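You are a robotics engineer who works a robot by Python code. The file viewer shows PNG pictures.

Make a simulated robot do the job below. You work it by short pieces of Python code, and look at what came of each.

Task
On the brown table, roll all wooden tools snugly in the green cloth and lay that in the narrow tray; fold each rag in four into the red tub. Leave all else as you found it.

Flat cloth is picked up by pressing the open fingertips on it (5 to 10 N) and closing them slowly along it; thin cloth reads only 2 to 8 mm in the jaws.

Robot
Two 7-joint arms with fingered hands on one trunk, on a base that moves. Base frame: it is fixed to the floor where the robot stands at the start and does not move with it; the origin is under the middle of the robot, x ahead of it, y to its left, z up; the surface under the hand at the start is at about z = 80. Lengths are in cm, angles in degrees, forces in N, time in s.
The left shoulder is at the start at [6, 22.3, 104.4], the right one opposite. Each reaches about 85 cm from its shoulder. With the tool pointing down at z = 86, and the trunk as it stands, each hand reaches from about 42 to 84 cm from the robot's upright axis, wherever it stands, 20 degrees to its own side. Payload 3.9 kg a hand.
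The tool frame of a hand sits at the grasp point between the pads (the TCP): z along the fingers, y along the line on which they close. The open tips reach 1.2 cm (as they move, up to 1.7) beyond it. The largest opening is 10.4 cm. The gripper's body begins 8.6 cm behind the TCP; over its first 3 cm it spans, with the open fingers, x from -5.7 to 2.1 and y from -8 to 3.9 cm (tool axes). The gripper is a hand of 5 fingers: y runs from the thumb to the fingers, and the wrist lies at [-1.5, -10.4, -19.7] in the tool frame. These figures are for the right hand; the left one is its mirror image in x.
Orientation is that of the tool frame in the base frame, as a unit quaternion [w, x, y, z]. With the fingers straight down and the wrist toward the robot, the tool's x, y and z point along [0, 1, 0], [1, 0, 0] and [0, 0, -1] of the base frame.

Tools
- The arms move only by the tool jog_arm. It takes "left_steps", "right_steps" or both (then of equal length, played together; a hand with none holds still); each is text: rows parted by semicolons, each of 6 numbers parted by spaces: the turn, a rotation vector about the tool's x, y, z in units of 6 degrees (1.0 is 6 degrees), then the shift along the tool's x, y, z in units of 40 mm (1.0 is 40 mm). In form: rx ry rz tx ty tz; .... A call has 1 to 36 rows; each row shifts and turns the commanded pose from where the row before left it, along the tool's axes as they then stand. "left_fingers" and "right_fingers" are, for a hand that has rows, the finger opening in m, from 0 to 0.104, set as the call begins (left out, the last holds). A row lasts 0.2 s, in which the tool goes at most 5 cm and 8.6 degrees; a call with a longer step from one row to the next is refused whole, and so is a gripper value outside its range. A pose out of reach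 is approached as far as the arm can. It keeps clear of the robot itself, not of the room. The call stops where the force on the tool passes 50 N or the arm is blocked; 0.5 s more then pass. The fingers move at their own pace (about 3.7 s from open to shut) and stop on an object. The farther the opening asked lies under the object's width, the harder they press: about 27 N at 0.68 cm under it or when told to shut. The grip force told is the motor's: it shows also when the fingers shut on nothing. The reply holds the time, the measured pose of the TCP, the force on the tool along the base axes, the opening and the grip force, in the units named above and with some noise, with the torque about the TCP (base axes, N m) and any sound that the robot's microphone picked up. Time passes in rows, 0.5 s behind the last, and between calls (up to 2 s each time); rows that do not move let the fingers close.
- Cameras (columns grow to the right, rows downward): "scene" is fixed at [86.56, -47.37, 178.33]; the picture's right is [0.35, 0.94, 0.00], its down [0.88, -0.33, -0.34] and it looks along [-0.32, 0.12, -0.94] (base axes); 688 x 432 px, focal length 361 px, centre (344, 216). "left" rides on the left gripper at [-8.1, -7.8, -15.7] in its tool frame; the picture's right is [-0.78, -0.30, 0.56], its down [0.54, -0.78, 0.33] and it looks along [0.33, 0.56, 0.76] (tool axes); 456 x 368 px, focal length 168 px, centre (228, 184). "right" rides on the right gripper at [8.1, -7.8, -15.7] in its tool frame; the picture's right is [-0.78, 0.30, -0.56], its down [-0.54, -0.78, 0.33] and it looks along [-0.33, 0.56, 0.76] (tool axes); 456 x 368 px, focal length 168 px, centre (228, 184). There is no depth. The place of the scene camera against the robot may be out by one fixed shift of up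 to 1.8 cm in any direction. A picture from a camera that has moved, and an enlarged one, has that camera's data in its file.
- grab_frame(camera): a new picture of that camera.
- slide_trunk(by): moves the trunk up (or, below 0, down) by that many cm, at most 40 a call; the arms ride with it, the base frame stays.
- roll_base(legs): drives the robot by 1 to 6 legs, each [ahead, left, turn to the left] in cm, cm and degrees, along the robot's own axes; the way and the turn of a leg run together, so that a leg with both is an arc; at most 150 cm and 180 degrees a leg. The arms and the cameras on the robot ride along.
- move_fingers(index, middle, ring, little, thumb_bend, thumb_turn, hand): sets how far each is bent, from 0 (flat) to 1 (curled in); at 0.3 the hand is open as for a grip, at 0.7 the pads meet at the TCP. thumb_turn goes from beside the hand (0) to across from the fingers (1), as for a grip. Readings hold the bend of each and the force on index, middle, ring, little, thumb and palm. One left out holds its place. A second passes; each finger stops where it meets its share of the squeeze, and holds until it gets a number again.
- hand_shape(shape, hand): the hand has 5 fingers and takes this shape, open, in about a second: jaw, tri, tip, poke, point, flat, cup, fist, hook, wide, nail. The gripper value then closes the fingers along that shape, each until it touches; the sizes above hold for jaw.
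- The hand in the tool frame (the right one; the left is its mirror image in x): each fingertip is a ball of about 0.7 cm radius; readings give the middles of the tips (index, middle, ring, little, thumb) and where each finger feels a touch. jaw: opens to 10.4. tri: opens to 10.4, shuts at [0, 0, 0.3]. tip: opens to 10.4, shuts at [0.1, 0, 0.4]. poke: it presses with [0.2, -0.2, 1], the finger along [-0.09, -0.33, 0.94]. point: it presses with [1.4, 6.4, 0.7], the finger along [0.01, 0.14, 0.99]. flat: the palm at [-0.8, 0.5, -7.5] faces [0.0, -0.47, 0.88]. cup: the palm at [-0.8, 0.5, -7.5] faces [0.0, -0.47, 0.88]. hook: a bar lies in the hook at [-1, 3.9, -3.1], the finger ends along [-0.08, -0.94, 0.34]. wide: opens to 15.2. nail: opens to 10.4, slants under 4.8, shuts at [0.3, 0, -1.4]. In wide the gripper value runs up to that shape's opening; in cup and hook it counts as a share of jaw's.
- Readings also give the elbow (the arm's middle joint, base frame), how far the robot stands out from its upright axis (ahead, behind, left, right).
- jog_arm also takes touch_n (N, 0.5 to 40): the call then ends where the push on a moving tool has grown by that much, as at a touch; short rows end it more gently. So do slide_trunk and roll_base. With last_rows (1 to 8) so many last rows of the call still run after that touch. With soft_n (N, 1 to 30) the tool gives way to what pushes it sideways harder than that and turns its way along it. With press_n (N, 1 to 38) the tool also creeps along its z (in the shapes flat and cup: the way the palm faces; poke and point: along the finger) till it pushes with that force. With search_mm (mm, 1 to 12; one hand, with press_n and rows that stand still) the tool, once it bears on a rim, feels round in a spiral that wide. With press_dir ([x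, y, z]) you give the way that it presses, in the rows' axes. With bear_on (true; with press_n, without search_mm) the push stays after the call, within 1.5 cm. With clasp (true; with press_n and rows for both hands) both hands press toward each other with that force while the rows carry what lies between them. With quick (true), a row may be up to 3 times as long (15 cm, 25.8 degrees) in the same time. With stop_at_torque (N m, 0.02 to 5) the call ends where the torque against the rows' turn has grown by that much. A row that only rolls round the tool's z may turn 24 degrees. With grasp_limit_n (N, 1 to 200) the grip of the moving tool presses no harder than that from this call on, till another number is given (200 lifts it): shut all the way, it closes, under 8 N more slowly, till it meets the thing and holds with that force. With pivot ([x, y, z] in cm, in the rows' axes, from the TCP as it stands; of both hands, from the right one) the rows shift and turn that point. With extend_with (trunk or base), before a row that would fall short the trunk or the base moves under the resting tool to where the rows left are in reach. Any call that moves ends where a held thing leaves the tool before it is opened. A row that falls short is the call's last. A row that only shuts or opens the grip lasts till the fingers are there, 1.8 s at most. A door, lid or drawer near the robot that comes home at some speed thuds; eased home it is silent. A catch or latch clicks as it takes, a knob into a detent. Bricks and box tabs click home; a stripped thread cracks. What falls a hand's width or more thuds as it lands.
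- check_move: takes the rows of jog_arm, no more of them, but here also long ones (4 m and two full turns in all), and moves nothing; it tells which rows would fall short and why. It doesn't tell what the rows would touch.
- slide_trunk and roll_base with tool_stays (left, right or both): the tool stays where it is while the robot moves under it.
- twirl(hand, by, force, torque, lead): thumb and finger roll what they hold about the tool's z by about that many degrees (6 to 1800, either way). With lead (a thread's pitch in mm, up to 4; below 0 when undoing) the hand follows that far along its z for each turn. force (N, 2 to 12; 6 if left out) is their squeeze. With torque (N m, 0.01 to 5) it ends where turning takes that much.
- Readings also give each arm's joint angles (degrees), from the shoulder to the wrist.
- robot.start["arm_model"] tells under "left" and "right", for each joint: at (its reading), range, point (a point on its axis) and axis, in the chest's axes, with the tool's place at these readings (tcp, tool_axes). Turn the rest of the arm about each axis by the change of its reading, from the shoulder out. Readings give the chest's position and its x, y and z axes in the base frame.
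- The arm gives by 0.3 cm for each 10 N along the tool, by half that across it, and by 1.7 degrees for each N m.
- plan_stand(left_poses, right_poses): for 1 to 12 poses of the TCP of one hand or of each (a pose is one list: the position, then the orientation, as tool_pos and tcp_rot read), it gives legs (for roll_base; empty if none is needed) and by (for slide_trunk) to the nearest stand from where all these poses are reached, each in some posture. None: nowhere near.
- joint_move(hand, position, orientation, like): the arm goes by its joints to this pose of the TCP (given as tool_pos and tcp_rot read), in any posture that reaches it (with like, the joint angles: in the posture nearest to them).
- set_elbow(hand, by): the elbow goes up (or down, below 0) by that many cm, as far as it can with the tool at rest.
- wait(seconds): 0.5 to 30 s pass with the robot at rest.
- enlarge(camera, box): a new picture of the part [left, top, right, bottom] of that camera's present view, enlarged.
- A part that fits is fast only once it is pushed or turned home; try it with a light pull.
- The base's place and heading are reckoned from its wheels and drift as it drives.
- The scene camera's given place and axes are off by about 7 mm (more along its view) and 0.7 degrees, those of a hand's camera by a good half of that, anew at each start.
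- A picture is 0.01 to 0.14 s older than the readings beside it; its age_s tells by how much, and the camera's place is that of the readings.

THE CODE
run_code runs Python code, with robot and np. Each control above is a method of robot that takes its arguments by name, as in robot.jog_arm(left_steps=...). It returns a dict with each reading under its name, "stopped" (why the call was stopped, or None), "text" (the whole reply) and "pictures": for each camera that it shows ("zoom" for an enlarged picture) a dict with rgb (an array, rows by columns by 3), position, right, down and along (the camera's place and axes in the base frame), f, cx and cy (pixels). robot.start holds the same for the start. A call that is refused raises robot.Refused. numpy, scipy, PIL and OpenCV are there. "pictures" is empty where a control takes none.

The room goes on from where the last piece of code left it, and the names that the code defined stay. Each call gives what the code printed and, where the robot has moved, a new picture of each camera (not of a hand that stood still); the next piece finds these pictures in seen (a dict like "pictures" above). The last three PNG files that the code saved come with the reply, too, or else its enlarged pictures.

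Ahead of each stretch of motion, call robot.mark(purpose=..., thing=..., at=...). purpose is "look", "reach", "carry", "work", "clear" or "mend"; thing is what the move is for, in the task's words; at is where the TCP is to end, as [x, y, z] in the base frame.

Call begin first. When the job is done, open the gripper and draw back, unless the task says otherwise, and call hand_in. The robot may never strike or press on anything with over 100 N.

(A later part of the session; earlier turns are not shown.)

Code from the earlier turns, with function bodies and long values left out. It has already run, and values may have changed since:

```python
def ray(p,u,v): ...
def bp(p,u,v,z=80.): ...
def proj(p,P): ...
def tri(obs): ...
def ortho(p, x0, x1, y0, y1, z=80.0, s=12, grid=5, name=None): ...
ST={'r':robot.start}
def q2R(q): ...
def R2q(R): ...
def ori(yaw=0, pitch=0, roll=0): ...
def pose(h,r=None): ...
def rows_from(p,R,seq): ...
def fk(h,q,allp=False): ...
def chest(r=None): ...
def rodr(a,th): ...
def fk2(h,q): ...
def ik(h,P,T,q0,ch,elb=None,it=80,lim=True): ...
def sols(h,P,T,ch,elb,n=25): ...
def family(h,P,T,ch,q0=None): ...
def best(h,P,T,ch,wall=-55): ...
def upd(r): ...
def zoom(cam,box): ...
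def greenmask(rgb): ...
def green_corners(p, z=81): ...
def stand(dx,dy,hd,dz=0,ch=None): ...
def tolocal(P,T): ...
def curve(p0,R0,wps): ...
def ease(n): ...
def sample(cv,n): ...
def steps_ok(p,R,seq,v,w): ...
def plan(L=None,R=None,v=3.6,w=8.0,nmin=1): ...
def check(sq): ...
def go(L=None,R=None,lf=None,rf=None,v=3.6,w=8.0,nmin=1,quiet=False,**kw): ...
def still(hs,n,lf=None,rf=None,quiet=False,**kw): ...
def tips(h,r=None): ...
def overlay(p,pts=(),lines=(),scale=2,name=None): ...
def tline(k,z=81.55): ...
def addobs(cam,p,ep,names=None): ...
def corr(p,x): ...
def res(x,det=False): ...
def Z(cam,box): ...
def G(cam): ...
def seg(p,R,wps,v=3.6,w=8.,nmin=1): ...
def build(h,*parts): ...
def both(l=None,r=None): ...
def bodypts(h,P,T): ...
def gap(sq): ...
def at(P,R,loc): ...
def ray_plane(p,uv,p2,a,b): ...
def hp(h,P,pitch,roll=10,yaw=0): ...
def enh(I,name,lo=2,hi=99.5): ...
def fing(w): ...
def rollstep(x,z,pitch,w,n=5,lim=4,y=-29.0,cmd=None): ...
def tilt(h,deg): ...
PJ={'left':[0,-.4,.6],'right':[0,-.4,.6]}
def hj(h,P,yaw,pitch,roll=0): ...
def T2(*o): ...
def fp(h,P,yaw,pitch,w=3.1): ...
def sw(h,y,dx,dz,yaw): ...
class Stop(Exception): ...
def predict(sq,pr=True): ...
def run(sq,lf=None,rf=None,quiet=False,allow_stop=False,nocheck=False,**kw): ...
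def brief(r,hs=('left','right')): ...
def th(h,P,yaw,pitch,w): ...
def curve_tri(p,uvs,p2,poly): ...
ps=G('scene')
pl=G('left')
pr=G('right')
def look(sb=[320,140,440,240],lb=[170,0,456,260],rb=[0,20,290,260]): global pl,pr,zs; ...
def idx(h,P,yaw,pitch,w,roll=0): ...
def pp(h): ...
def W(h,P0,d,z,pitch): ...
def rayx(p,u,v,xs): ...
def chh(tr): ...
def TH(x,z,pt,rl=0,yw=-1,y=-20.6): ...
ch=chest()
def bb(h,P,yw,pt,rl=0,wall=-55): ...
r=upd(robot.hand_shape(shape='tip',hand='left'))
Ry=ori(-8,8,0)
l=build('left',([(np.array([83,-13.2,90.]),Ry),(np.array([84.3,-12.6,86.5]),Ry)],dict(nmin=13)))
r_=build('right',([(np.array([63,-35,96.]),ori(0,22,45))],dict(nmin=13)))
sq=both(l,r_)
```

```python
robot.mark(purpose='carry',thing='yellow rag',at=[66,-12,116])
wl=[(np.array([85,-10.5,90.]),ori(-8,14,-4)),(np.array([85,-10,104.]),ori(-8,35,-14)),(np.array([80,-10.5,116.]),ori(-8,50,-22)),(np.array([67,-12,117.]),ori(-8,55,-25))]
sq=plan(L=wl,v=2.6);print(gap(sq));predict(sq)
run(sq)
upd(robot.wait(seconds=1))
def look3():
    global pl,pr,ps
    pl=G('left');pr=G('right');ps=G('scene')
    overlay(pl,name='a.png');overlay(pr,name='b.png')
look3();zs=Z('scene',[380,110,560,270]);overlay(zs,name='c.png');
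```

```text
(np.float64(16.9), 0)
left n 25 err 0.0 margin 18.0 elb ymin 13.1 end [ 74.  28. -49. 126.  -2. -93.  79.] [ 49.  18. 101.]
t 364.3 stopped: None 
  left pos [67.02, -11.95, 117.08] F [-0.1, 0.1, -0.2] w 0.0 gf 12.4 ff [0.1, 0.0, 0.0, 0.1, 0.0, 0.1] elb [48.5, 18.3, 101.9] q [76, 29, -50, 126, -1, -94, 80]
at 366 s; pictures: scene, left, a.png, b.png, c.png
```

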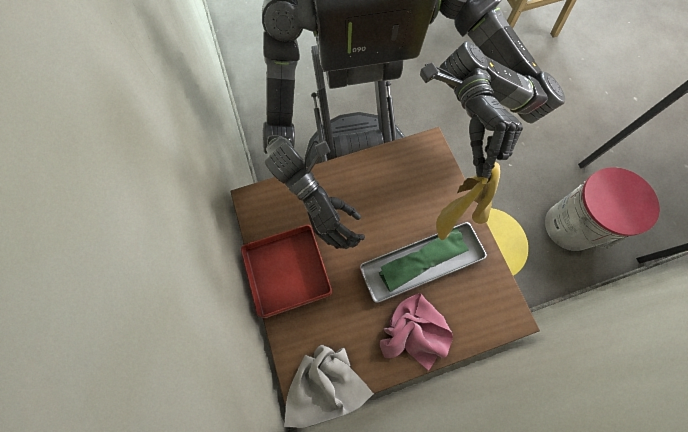

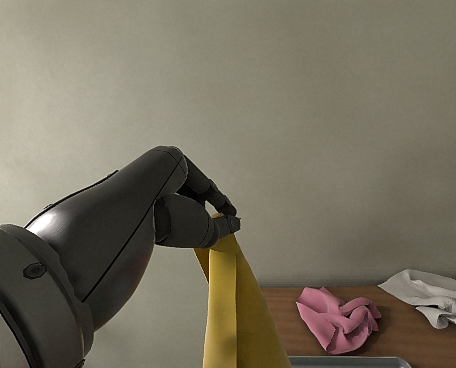

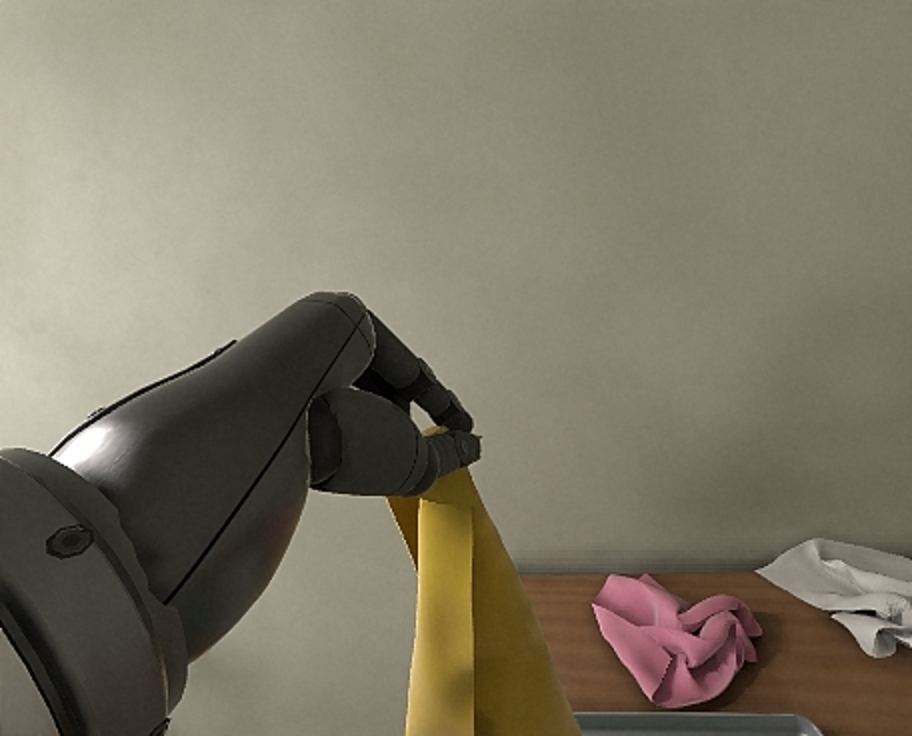

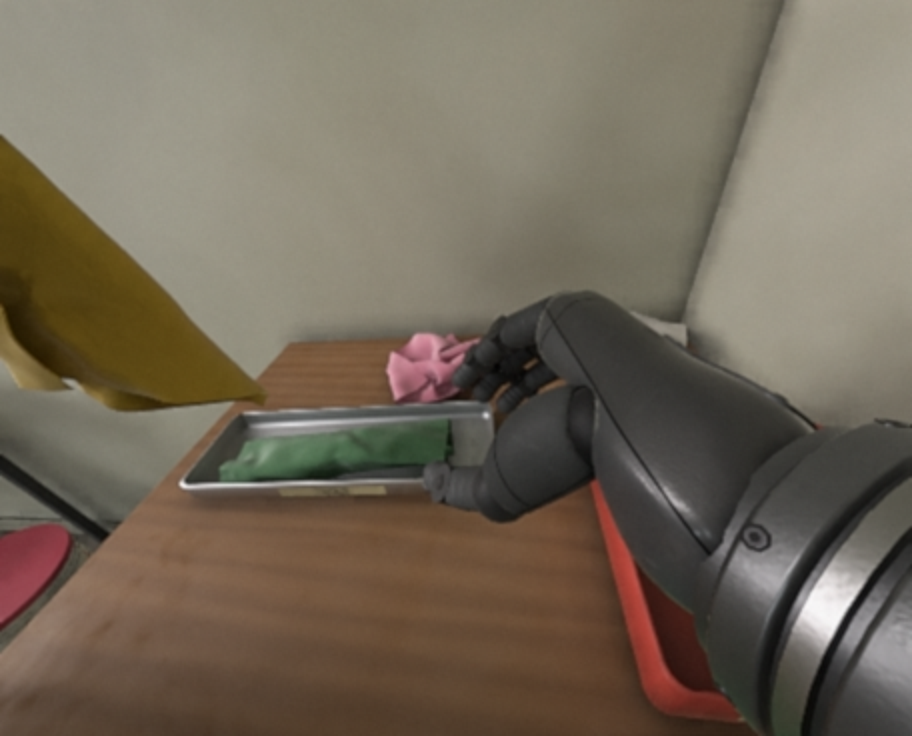

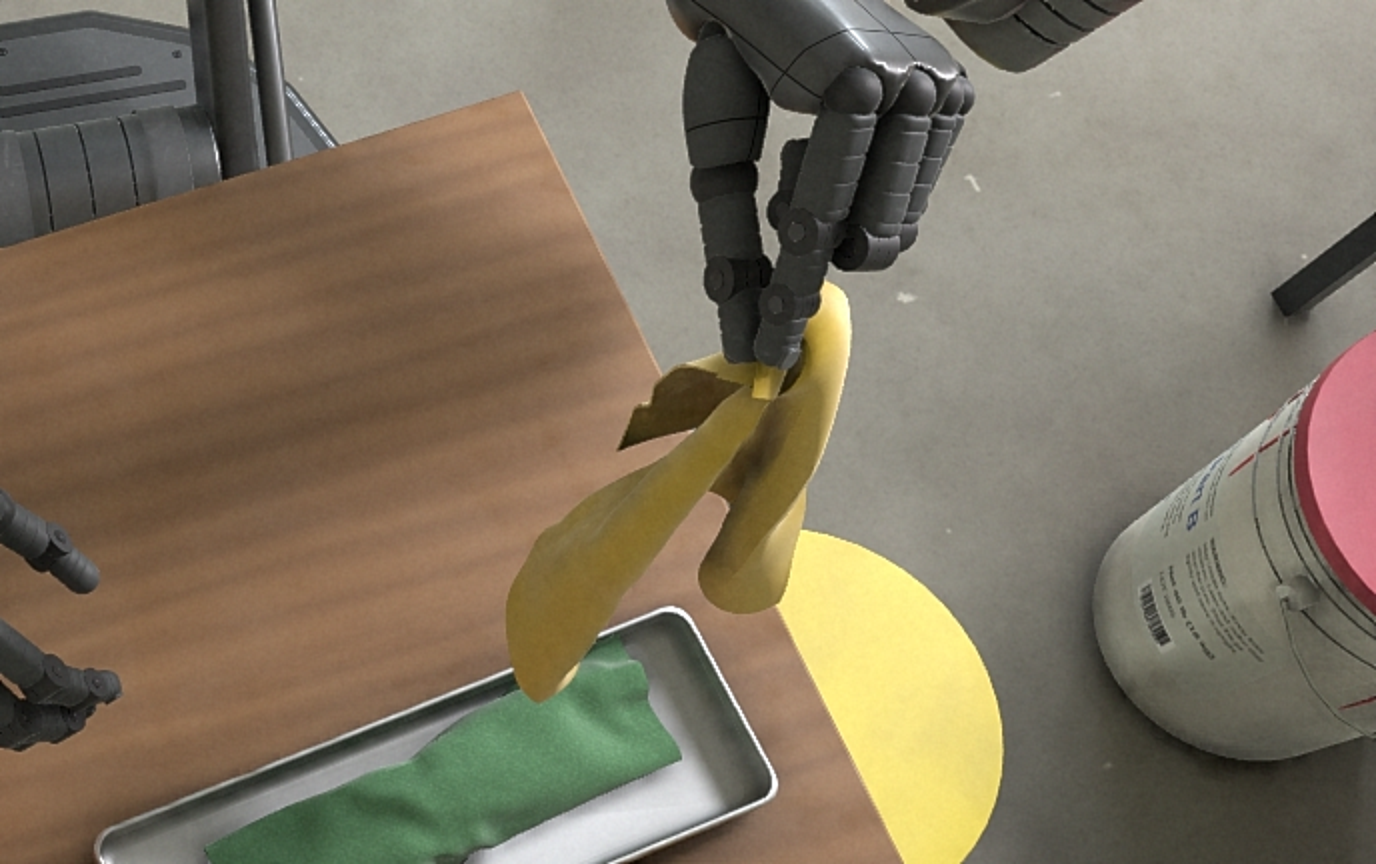

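```python
z3=Z('right',[0,110,140,223]);z4=Z('scene',[425,150,515,250]);z5=Z('left',[150,200,358,368])
overlay(z3,name='a.png');overlay(z4,name='b.png');overlay(z5,name='c.png')
print(T2((zs,620,448),(pr,68,388)),T2((zs,620,448),(pr,20,385)),T2((zs,535,700),(pr,266,402)),pr['position'],pl['position'])
```

```text
([64.01, -10.43, 98.87], [0.04, 0.04]) ([63.48, -10.18, 99.73], [0.87, 0.87]) ([71.65, -15.76, 90.53], [0.04, 0.04]) [ 49.60340856 -37.39149518 109.71862094] [ 49.78288774 -15.66081268 122.77435416]
at 368 s; pictures: a.png, b.png, c.png
```

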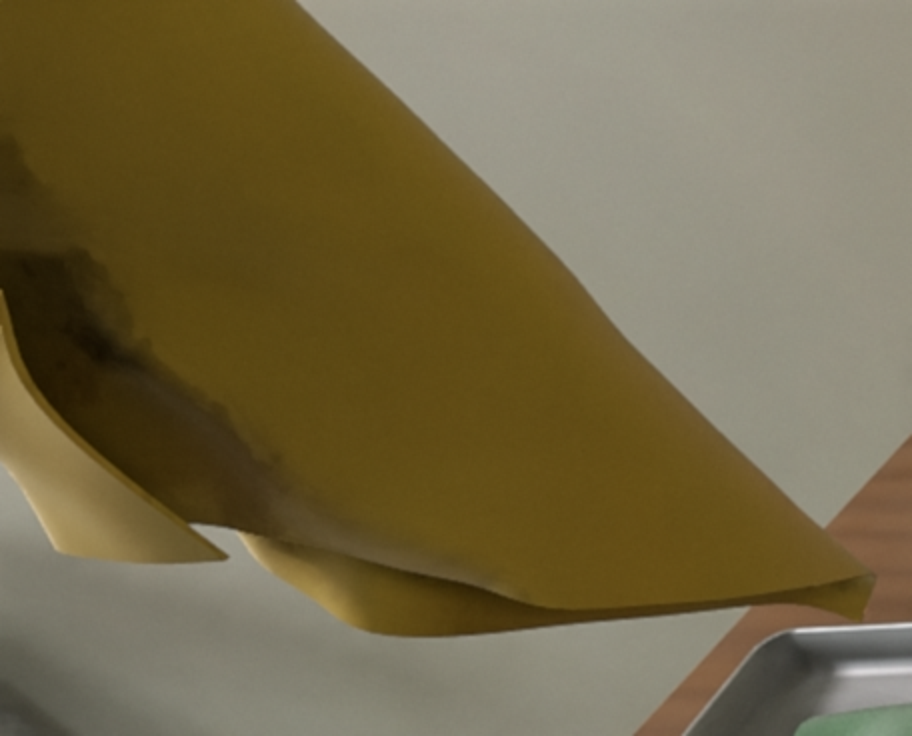

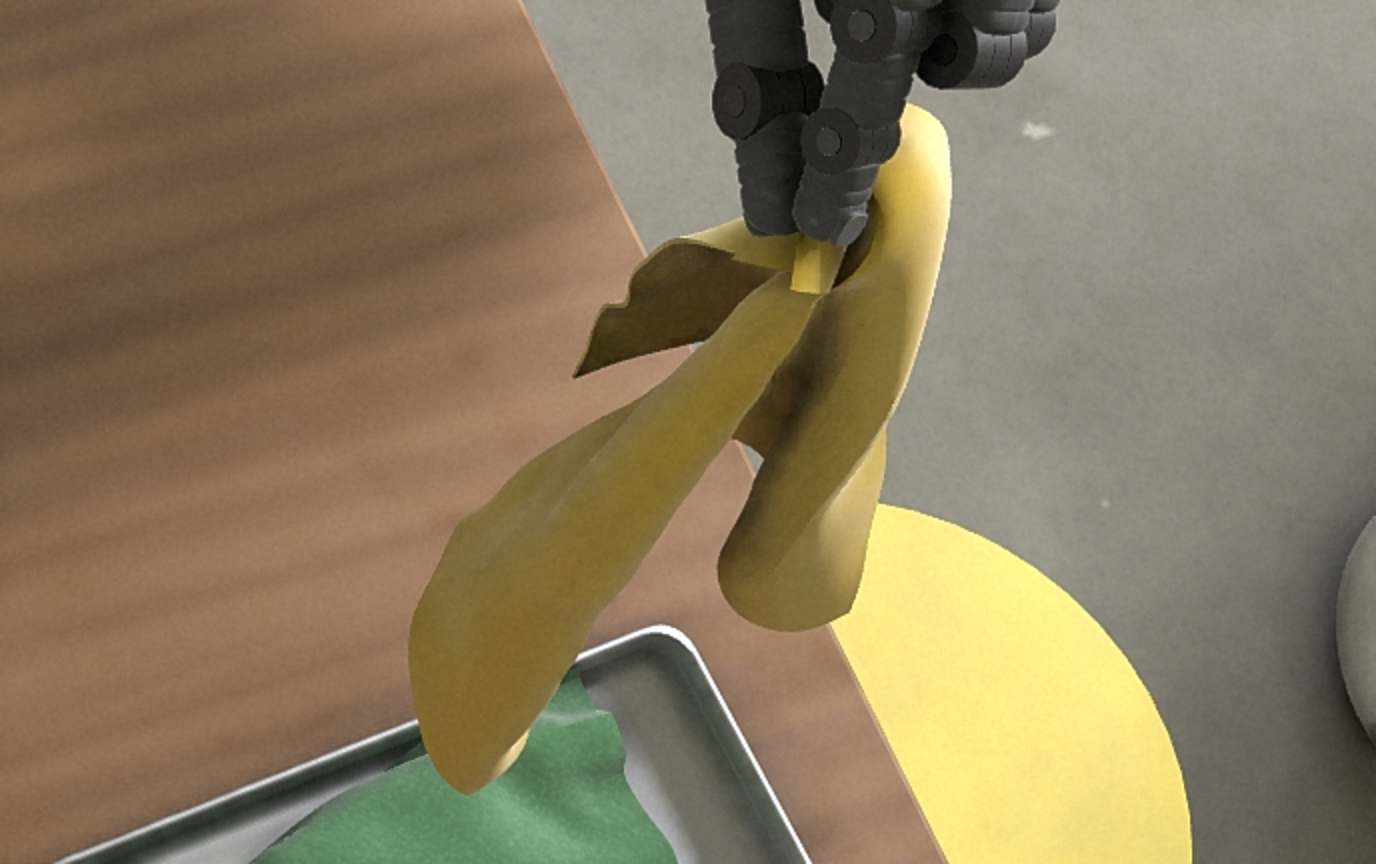

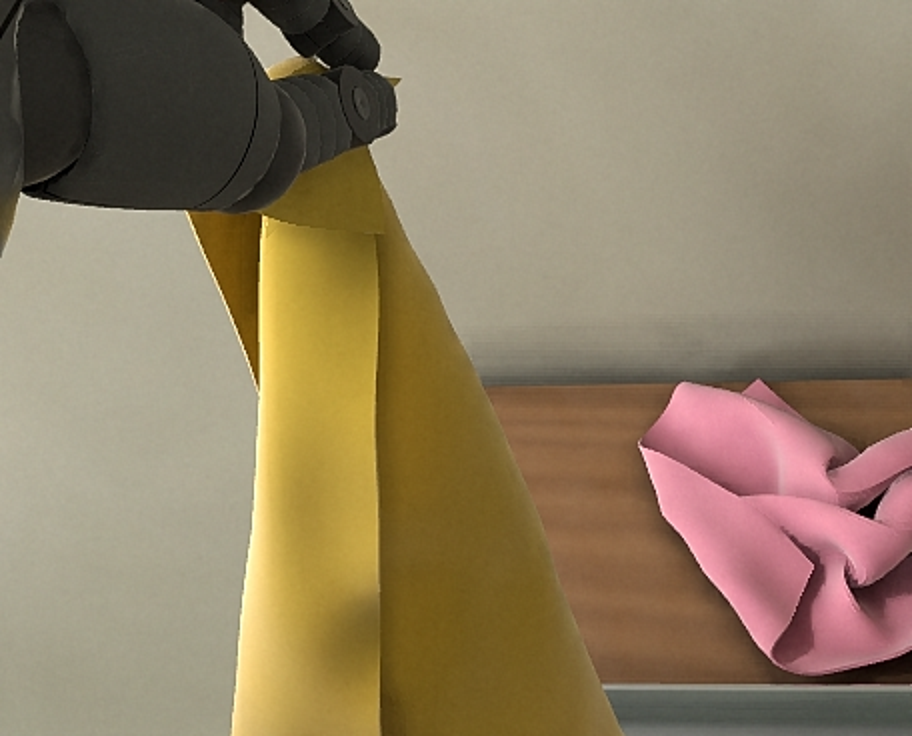

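```python
print('corner',T2((z3,228,557),(z4,575,377)))
print('up edge',curve_tri(z3,[(180,520),(120,470),(60,415),(20,360),(3,295)],z4,[(575,377),(590,335),(605,305),(628,300),(635,270),(665,242),(690,240),(735,252)]))
print('up edge L',curve_tri(z5,[(380,730),(378,600),(377,450),(378,240)],z4,[(575,377),(590,335),(605,305),(628,300),(635,270),(665,242),(690,240),(735,252)]))
print('bottom edge',curve_tri(z3,[(170,562),(110,560),(58,552)],z4,[(575,377),(620,358),(690,343),(720,335)]))
print('lobe bottom',curve_tri(z3,[(195,523),(300,548),(430,575),(550,608),(750,598)],z4,[(700,345),(645,395),(540,455),(455,530),(410,640),(425,750),(465,795)]))
print('lobe ridge',curve_tri(z3,[(300,0),(450,155),(620,335),(760,465)],z5,[(370,150),(440,295),(520,480),(620,730),(700,930),(800,1180)]))
```

```text
corner ([64.01, -10.46, 98.63], [0.02, 0.02])
up edge [([70.51, 2.05, 94.98], np.float64(381.9)), ([73.27, 7.55, 94.98], np.float64(582.1)), ([76.97, 14.68, 94.98], np.float64(862.3)), ([81.51, 22.59, 94.98], np.float64(1194.7)), ([88.31, 32.89, 94.98], np.float64(1663.0))]
up edge L [([68.47, -8.74, 94.98], np.float64(189.4)), ([72.37, -8.23, 94.98], np.float64(331.2)), ([78.88, -7.43, 94.98], np.float64(577.4)), ([95.92, -5.53, 94.98], np.float64(1277.4))]
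bottom edge [([68.64, 0.08, 94.98], np.float64(251.6)), ([68.82, 2.19, 94.98], np.float64(308.2)), ([69.27, 4.43, 94.98], np.float64(379.7))]
lobe bottom [([70.34, 1.36, 94.98], np.float64(343.7)), ([69.01, -3.44, 94.98], np.float64(209.5)), ([67.71, -8.55, 94.98], np.float64(113.4)), ([66.36, -13.0, 94.98], np.float64(23.4)), ([68.18, -15.99, 93.5], np.float64(0.9))]
lobe ridge [([172.55, 109.82, 94.98], np.float64(523.3)), ([104.02, 25.31, 94.98], np.float64(334.3)), ([80.3, -3.79, 94.98], np.float64(174.7)), ([71.86, -14.63, 94.98], np.float64(15.9))]
at 368 s; pictures: none, as the robot has not moved
```

```python
def ct(p,uvs,p2,poly,zr=(79.5,125)):
    out=[]
    pl_=np.array(poly,float);t=np.linspace(0,1,60)[:,None];S=np.vstack([pl_[i]*(1-t)+pl_[i+1]*t for i in range(len(pl_)-1)])
    for uv in uvs:
        o,d=ray(p,uv[0]/2,uv[1]/2);d=d/np.linalg.norm(d);P=o+d*np.arange(5,120,.03)[:,None];P=P[(P[:,2]>zr[0])&(P[:,2]<zr[1])];q=proj(p2,P)*2
        from scipy.spatial import cKDTree
        D=cKDTree(S).query(q)[0];i=D.argmin();out.append((P[i].round(1).tolist(),int(D[i])))
    return out
E=[(575,377),(590,335),(605,305),(628,300),(635,270),(665,242),(690,240),(735,252)]
print('up edge',ct(z3,[(180,520),(120,470),(60,415),(20,360),(3,295)],z4,E))
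print('up edge L',ct(z5,[(380,730),(378,600),(377,450),(378,240)],z4,E))
print('bottom edge',ct(z3,[(170,562),(110,560),(58,552)],z4,[(575,377),(620,358),(690,343),(720,335)]))
print('lobe bottom',ct(z3,[(195,523),(300,548),(430,575),(550,608),(750,598)],z4,[(760,300),(700,345),(645,395),(540,455),(455,530),(410,640),(425,750),(465,795)]))
print('lobe ridge',ct(z3,[(300,0),(450,155),(620,335),(760,465)],z5,[(370,150),(440,295),(520,480),(620,730),(700,930),(800,1180)]))
```

```text
up edge [([63.8, -10.5, 99.7], 0), ([63.7, -10.6, 100.9], 0), ([63.6, -10.7, 102.2], 0), ([63.8, -10.8, 103.2], 0), ([64.1, -11.1, 104.2], 0)]
up edge L [([63.5, -10.6, 102.4], 0), ([64.0, -11.0, 105.3], 0), ([64.5, -11.5, 108.8], 0), ([66.5, -12.0, 112.7], 9)]
bottom edge [([63.9, -9.2, 98.6], 0), ([64.1, -7.5, 98.6], 0), ([64.3, -6.2, 98.7], 1)]
lobe bottom [([65.0, -8.5, 98.7], 0), ([65.2, -10.1, 97.9], 0), ([65.5, -12.1, 96.8], 0), ([65.9, -13.6, 95.4], 0), ([68.2, -16.0, 93.5], 0)]
lobe ridge [([69.9, -13.1, 107.3], 0), ([70.1, -13.8, 104.2], 0), ([70.4, -14.6, 99.7], 0), ([71.2, -15.3, 95.4], 0)]
at 368 s; pictures: none, as the robot has not moved
```

```python
robot.mark(purpose='reach',thing='yellow rag',at=[63.45,-8.8,100.2])
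Rr=ori(0,35,65)
r_=build('right',([(np.array([62.6,-22,99.8]),Rr),(np.array([63.3,-15,100.2]),Rr)],dict(v=2.4)),([(np.array([63.45,-8.8,100.2]),Rr)],dict(v=1.2)))
sq=both(None,r_);print(len(r_),gap(sq));predict(sq)
run(sq,rf=3.0)
print(tips('right').round(1))
pr=Z('right',[140,120,320,265]);zs=Z('scene',[425,150,515,250]);pl=Z('left',[150,200,358,368])
overlay(pl,name='a.png');overlay(pr,name='b.png');overlay(zs,name='c.png');
```

```text
18 (np.float64(3.4), 17)
right n 18 err 0.0 margin 0.0 elb ymin -44.8 end [ 20. -23. -28. 114. -10. -55.  61.] [ 22. -23.  82.]
t 372.6 stopped: None 
  right pos [63.44, -8.9, 100.22] F [-0.7, -0.6, -0.3] w 3.02 gf 0.2 ff [0.0, 0.0, 0.0, 0.1, 0.0, 0.1] elb [30.1, -38.8, 84.7] q [41, 3, -49, 115, -12, -62, 102]
[[ 65.4  -9.6 101.2]
 [ 65.5 -10.2  99.6]
 [ 65.3 -11.2  98.3]
 [ 64.8 -12.8  97.4]
 [ 61.8  -7.5  99.5]]
at 373 s; pictures: scene, right, a.png, b.png, c.png
```

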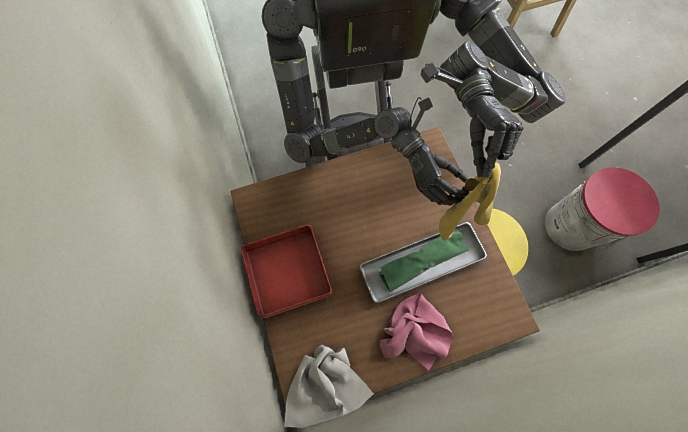

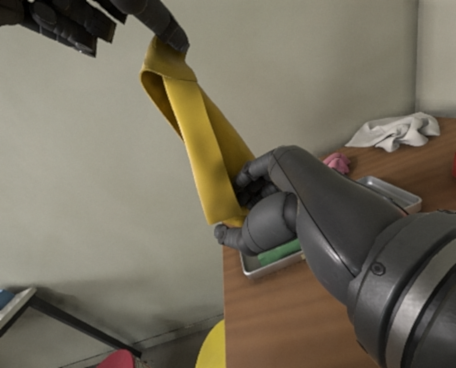

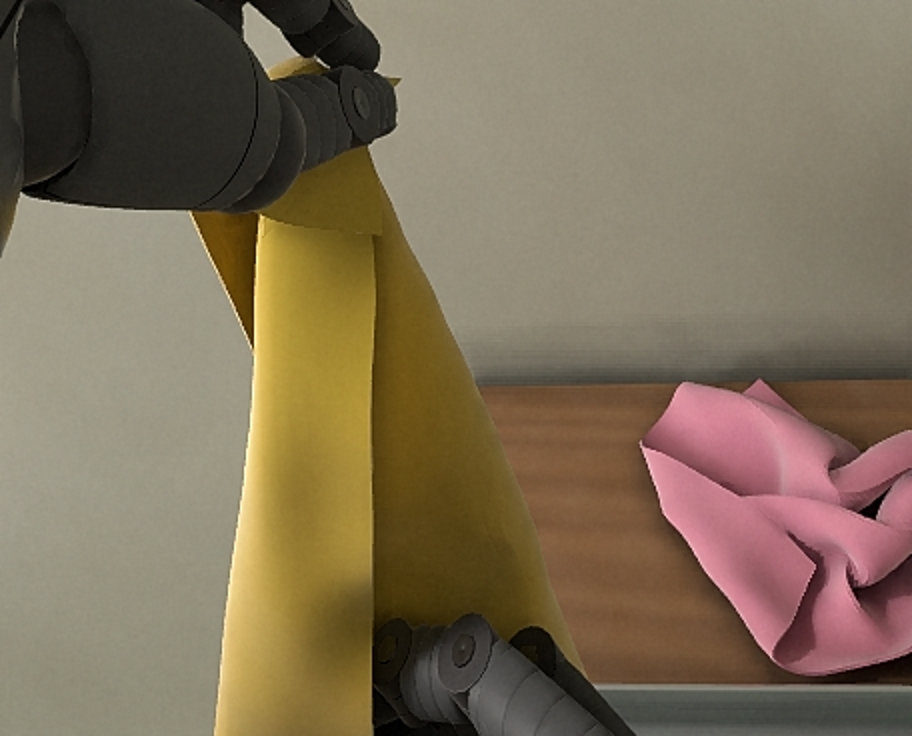

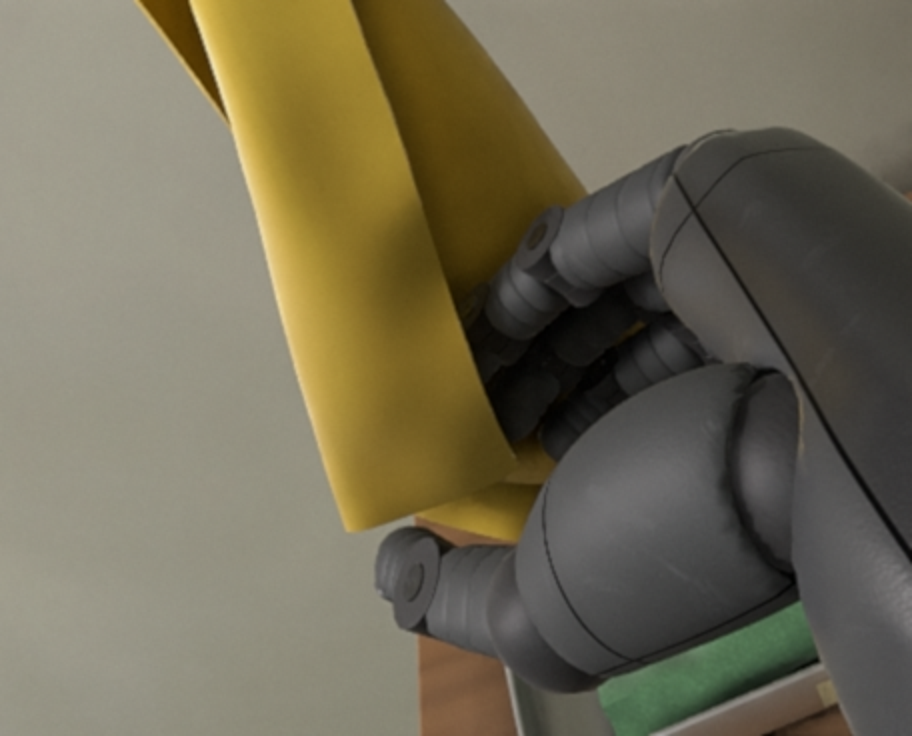

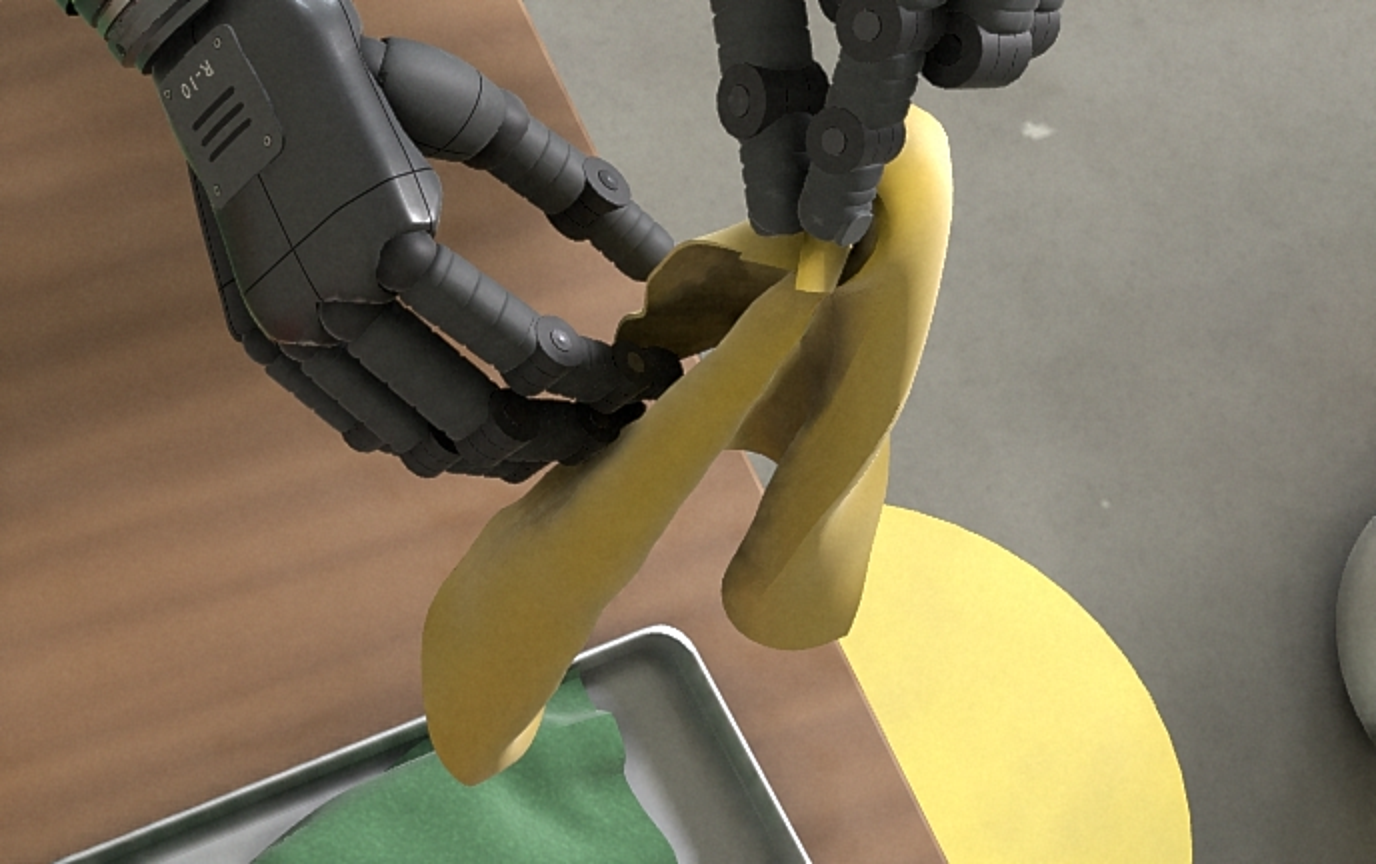

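```python
print(pose('left'), pose('right'))
print(tips('right'))
look3()
```

```text
(array([ 67.06, -11.85, 117.05]), array([[ 0.11815778,  0.62176068,  0.77424311],
       [ 0.89777824,  0.2662751 , -0.35084441],
       [-0.42430292,  0.73655361, -0.52674074]])) (array([ 63.44,  -8.9 , 100.22]), array([[ 0.00255679,  0.8174529 ,  0.57598977],
       [ 0.4181503 , -0.52409166,  0.74194222],
       [ 0.90837426,  0.23895331, -0.34315817]]))
[[ 65.44889861  -9.5595052  101.23349852]
 [ 65.52893586 -10.24963859  99.61343373]
 [ 65.31328948 -11.22605362  98.3351496 ]
 [ 64.79896015 -12.83871431  97.3946227 ]
 [ 61.83593057  -7.45351906  99.54765028]]
at 373 s; pictures: a.png, b.png
```

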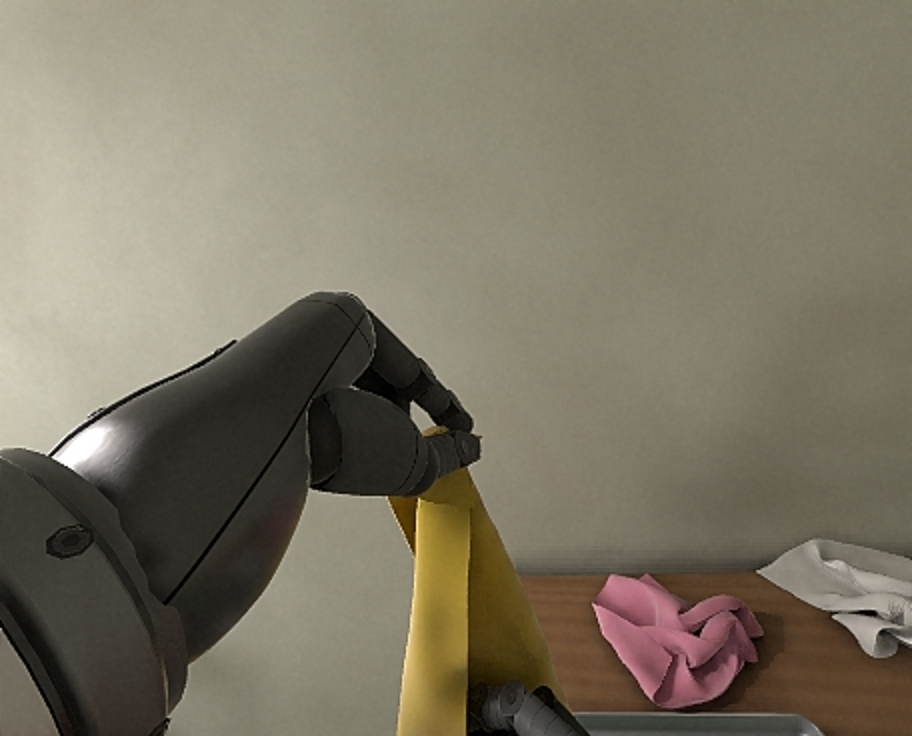

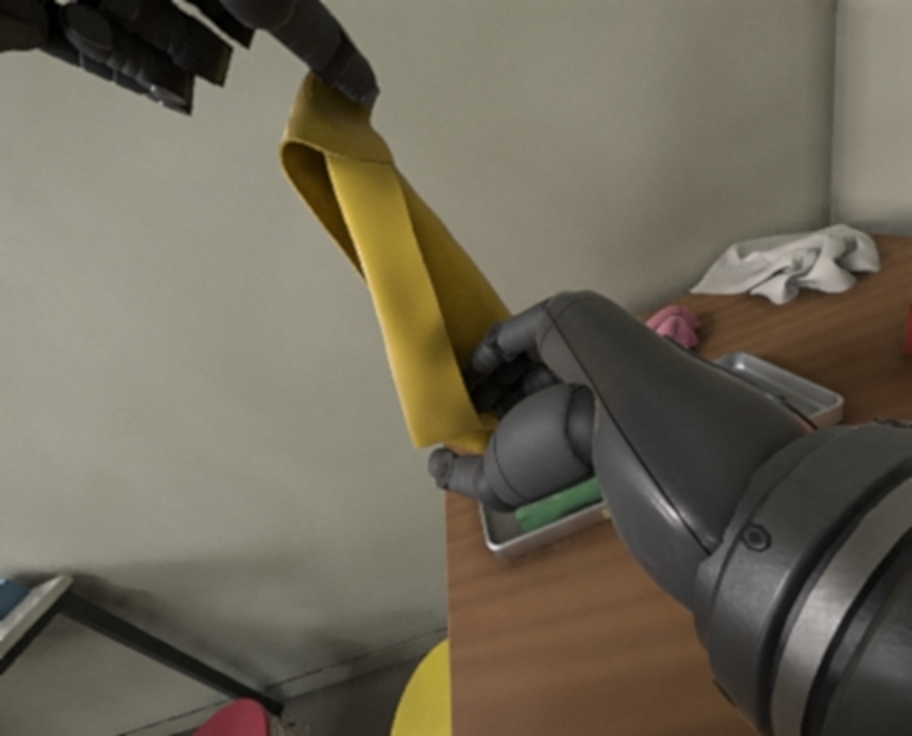

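```python
p,R=pose('right')
pts=[(p+R@np.array(q),.7) for q in ([0.6,0.7,0.4],[-1.1,0.7,0.4],[-2.7,0.8,0],[0,-0.8,0.3])]
pr=Z('right',[170,140,290,260]); overlay(pr,pts,name='b.png')
zs=Z('scene',[380,190,500,290]); overlay(zs,pts,name='c.png')
print([q[0].round(1) for q in pts])
print(proj(zs,p))
```

```text
[array([ 64.2,  -8.7, 100.8]), array([64.2, -9.4, 99.3]), array([ 64.1, -10.4,  98. ]), array([63. , -8.3, 99.9])]
[447.14348389 -14.46255161]
at 373 s; pictures: b.png, c.png
```

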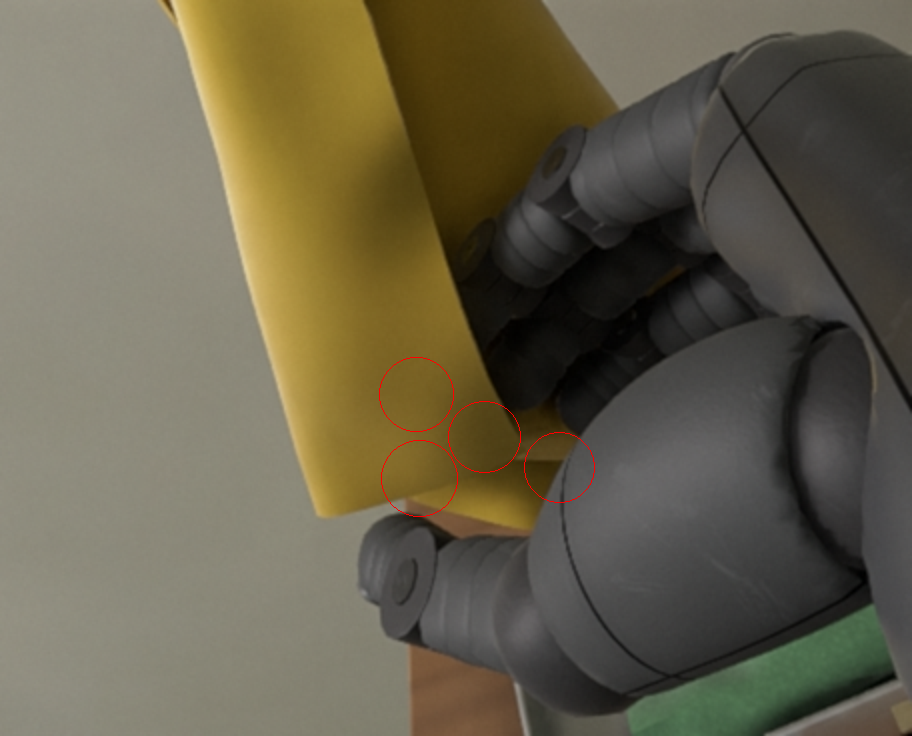

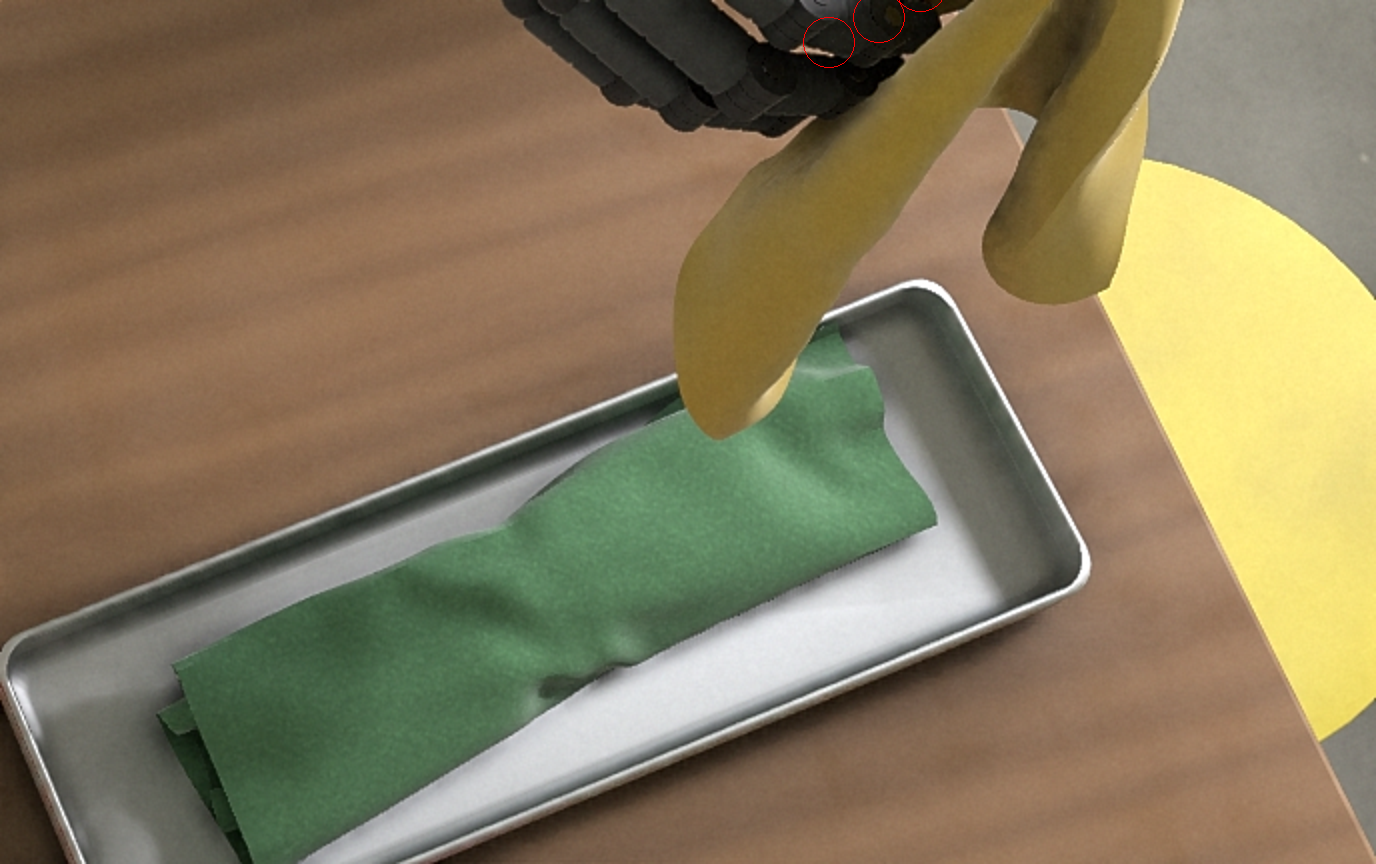

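```python
robot.mark(purpose='reach',thing='yellow rag, second corner',at=[63.44,-8.5,100.7])
p,R=pose('right')
sq={'right':build('right',([(p+np.array([0,.4,.5]),R)],dict(nmin=2)),6)}
r=run(sq,rf=0,grasp_limit_n=12)
print(tips('right').round(2))
pr=Z('right',[150,110,290,260]); overlay(pr,name='b.png')
```

```text
t 375.0 stopped: None 
  right pos [63.43, -8.47, 100.65] F [-0.8, -0.7, -0.4] w 0.0 gf 11.7 ff [0.1, 0.0, 0.0, 0.0, 0.0, 0.0] elb [30.5, -38.3, 84.9] q [41, 2, -49, 114, -12, -63, 102]
[[ 64.21  -8.15 101.19]
 [ 63.78  -8.75  99.59]
 [ 63.3   -9.65  98.17]
 [ 62.84 -11.38  97.26]
 [ 63.04  -7.63 100.41]]
at 375 s; pictures: scene, right, b.png
```

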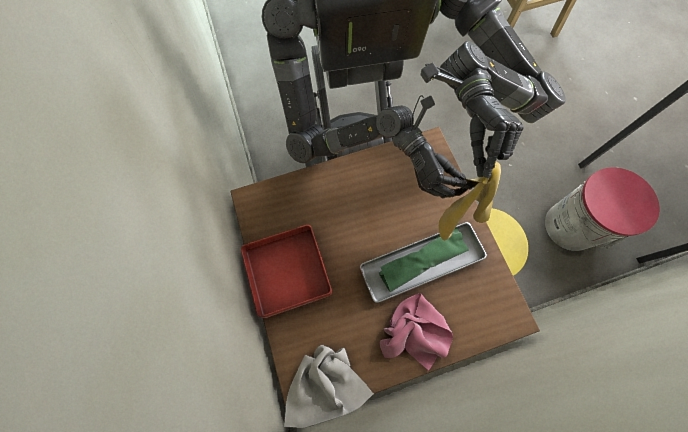

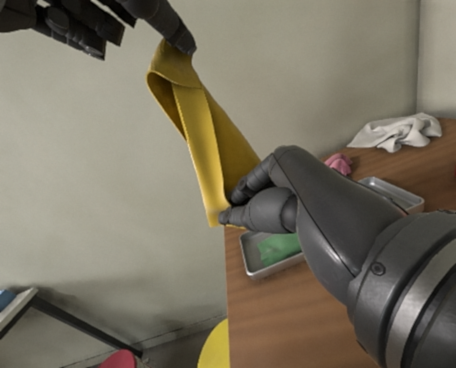

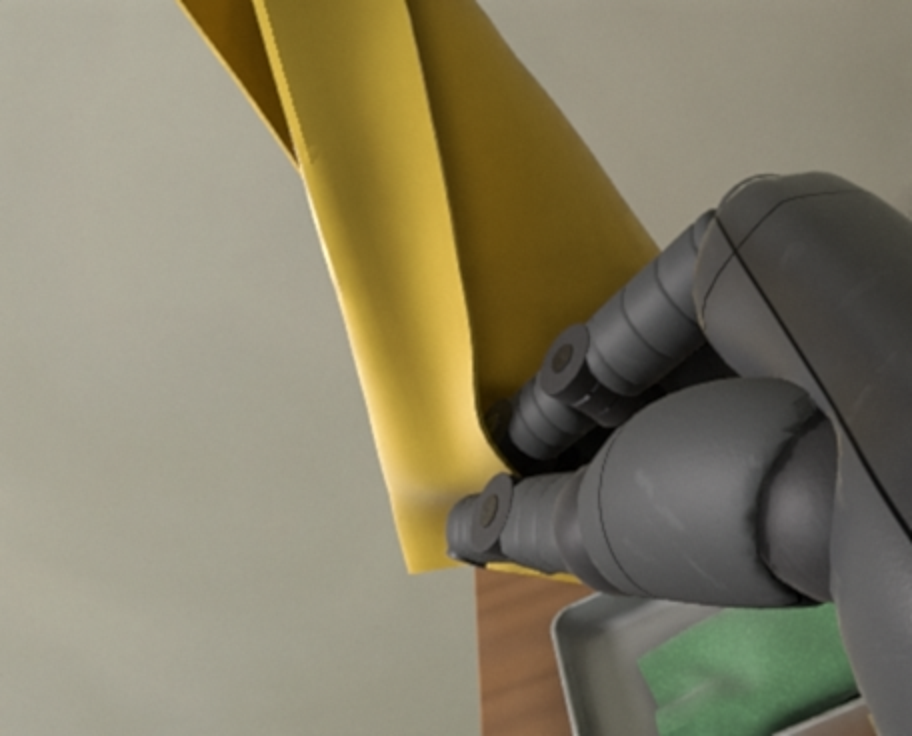

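```python
ch=chest()
print(PJ)
Lp=pp('left');Rp=pp('right');print(Lp,Rp,np.linalg.norm(Lp-Rp))
def pj(h,P,yaw,pitch,roll=0):
    # pose that puts the present pinch point at P
    p,R=pose(h);loc=R.T@(pp(h)-p);R2=ori(yaw,pitch,roll);return (at(P,R2,loc),R2)
Lw=[pj('left',[64.5,-12,115.5],-8,48,-22),pj('left',[62,-12,112],-8,40,-18)]
Rw=[pj('right',[62.5,-21.5,102.5],0,35,35),pj('right',[62,-29.5,110],0,32,5)]
sq=plan(Lw,Rw,v=2.6,w=6)
predict(sq);print(gap(sq),check(sq))
print([round(np.linalg.norm(a[0]-b[0]),1) for a,b in zip(sq['left'],sq['right'])])
```

```text
{'left': [0, -0.4, 0.6], 'right': [0, -0.4, 0.6]}
[ 67.27584159 -12.16701669 116.43933411] [ 63.4486127   -7.815198   100.34852378] 17.10263675870665
left n 14 err 0.0 margin 11.0 elb ymin 18.3 end [  76.   29.  -47.  133.   15. -104.   74.] [ 49.  19. 102.]
right n 14 err 0.0 margin 18.0 elb ymin -55.0 end [ 78.  31. -46. 122.  31. -91.  56.] [ 35. -55. 103.]
(np.float64(3.2), 13) every row is in reach
[np.float64(16.9), np.float64(16.5), np.float64(16.2), np.float64(16.1), np.float64(16.1), np.float64(16.3), np.float64(16.5), np.float64(16.7), np.float64(16.8), np.float64(16.9), np.float64(17.1), np.float64(17.4), np.float64(17.7), np.float64(17.9)]
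at 376 s; pictures: scene
```

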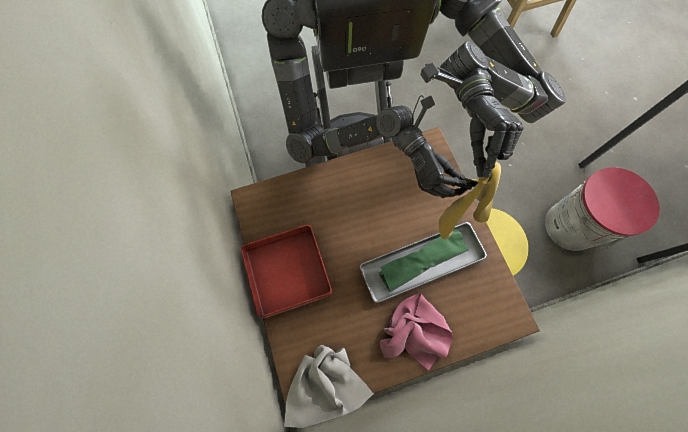

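```python
Lw=[pj('left',[64.5,-10,115.5],-8,48,-22),pj('left',[62,-8.5,112],-8,40,-18)]
Rw=[pj('right',[62.5,-19,102.5],0,36,35),pj('right',[62,-26,110],0,36,5)]
sq=plan(Lw,Rw,v=2.6,w=6)
predict(sq);print(gap(sq))
robot.mark(purpose='work',thing='yellow rag: spread it between both hands',at=[62,-26,110])
r=run(sq)
print(pp('left'),pp('right'))
look3();zs=Z('scene',[370,130,530,250]);overlay(zs,name='c.png')
```

```text
left n 12 err 0.0 margin 8.0 elb ymin 18.5 end [  74.   36.  -43.  136.   20. -101.   74.] [ 47.  22. 102.]
right n 12 err 0.0 margin 18.0 elb ymin -52.2 end [ 77.  25. -48. 124.  22. -94.  58.] [ 37. -52. 102.]
(np.float64(3.2), 11)
t 379.0 stopped: None 
  left pos [62.04, -8.4, 112.6] F [0.4, -1.9, -0.1] w 0.0 gf 12.2 ff [0.0, 0.0, 0.0, 0.0, 0.1, 0.0] elb [47.0, 22.3, 102.0] q [74, 36, -43, 136, 20, -101, 74]
  right pos [62.0, -26.13, 110.74] F [-0.7, 2.6, -0.7] w 0.0 gf 11.8 ff [0.0, 0.0, 0.1, 0.1, 0.0, 0.1] elb [36.9, -53.3, 103.8] q [80, 27, -52, 123, 24, -93, 60]
[ 62.09159198  -8.62924637 111.91824904] [ 62.02372736 -26.07123793 110.02167972]
at 380 s; pictures: scene, right, left, a.png, b.png, c.png
```

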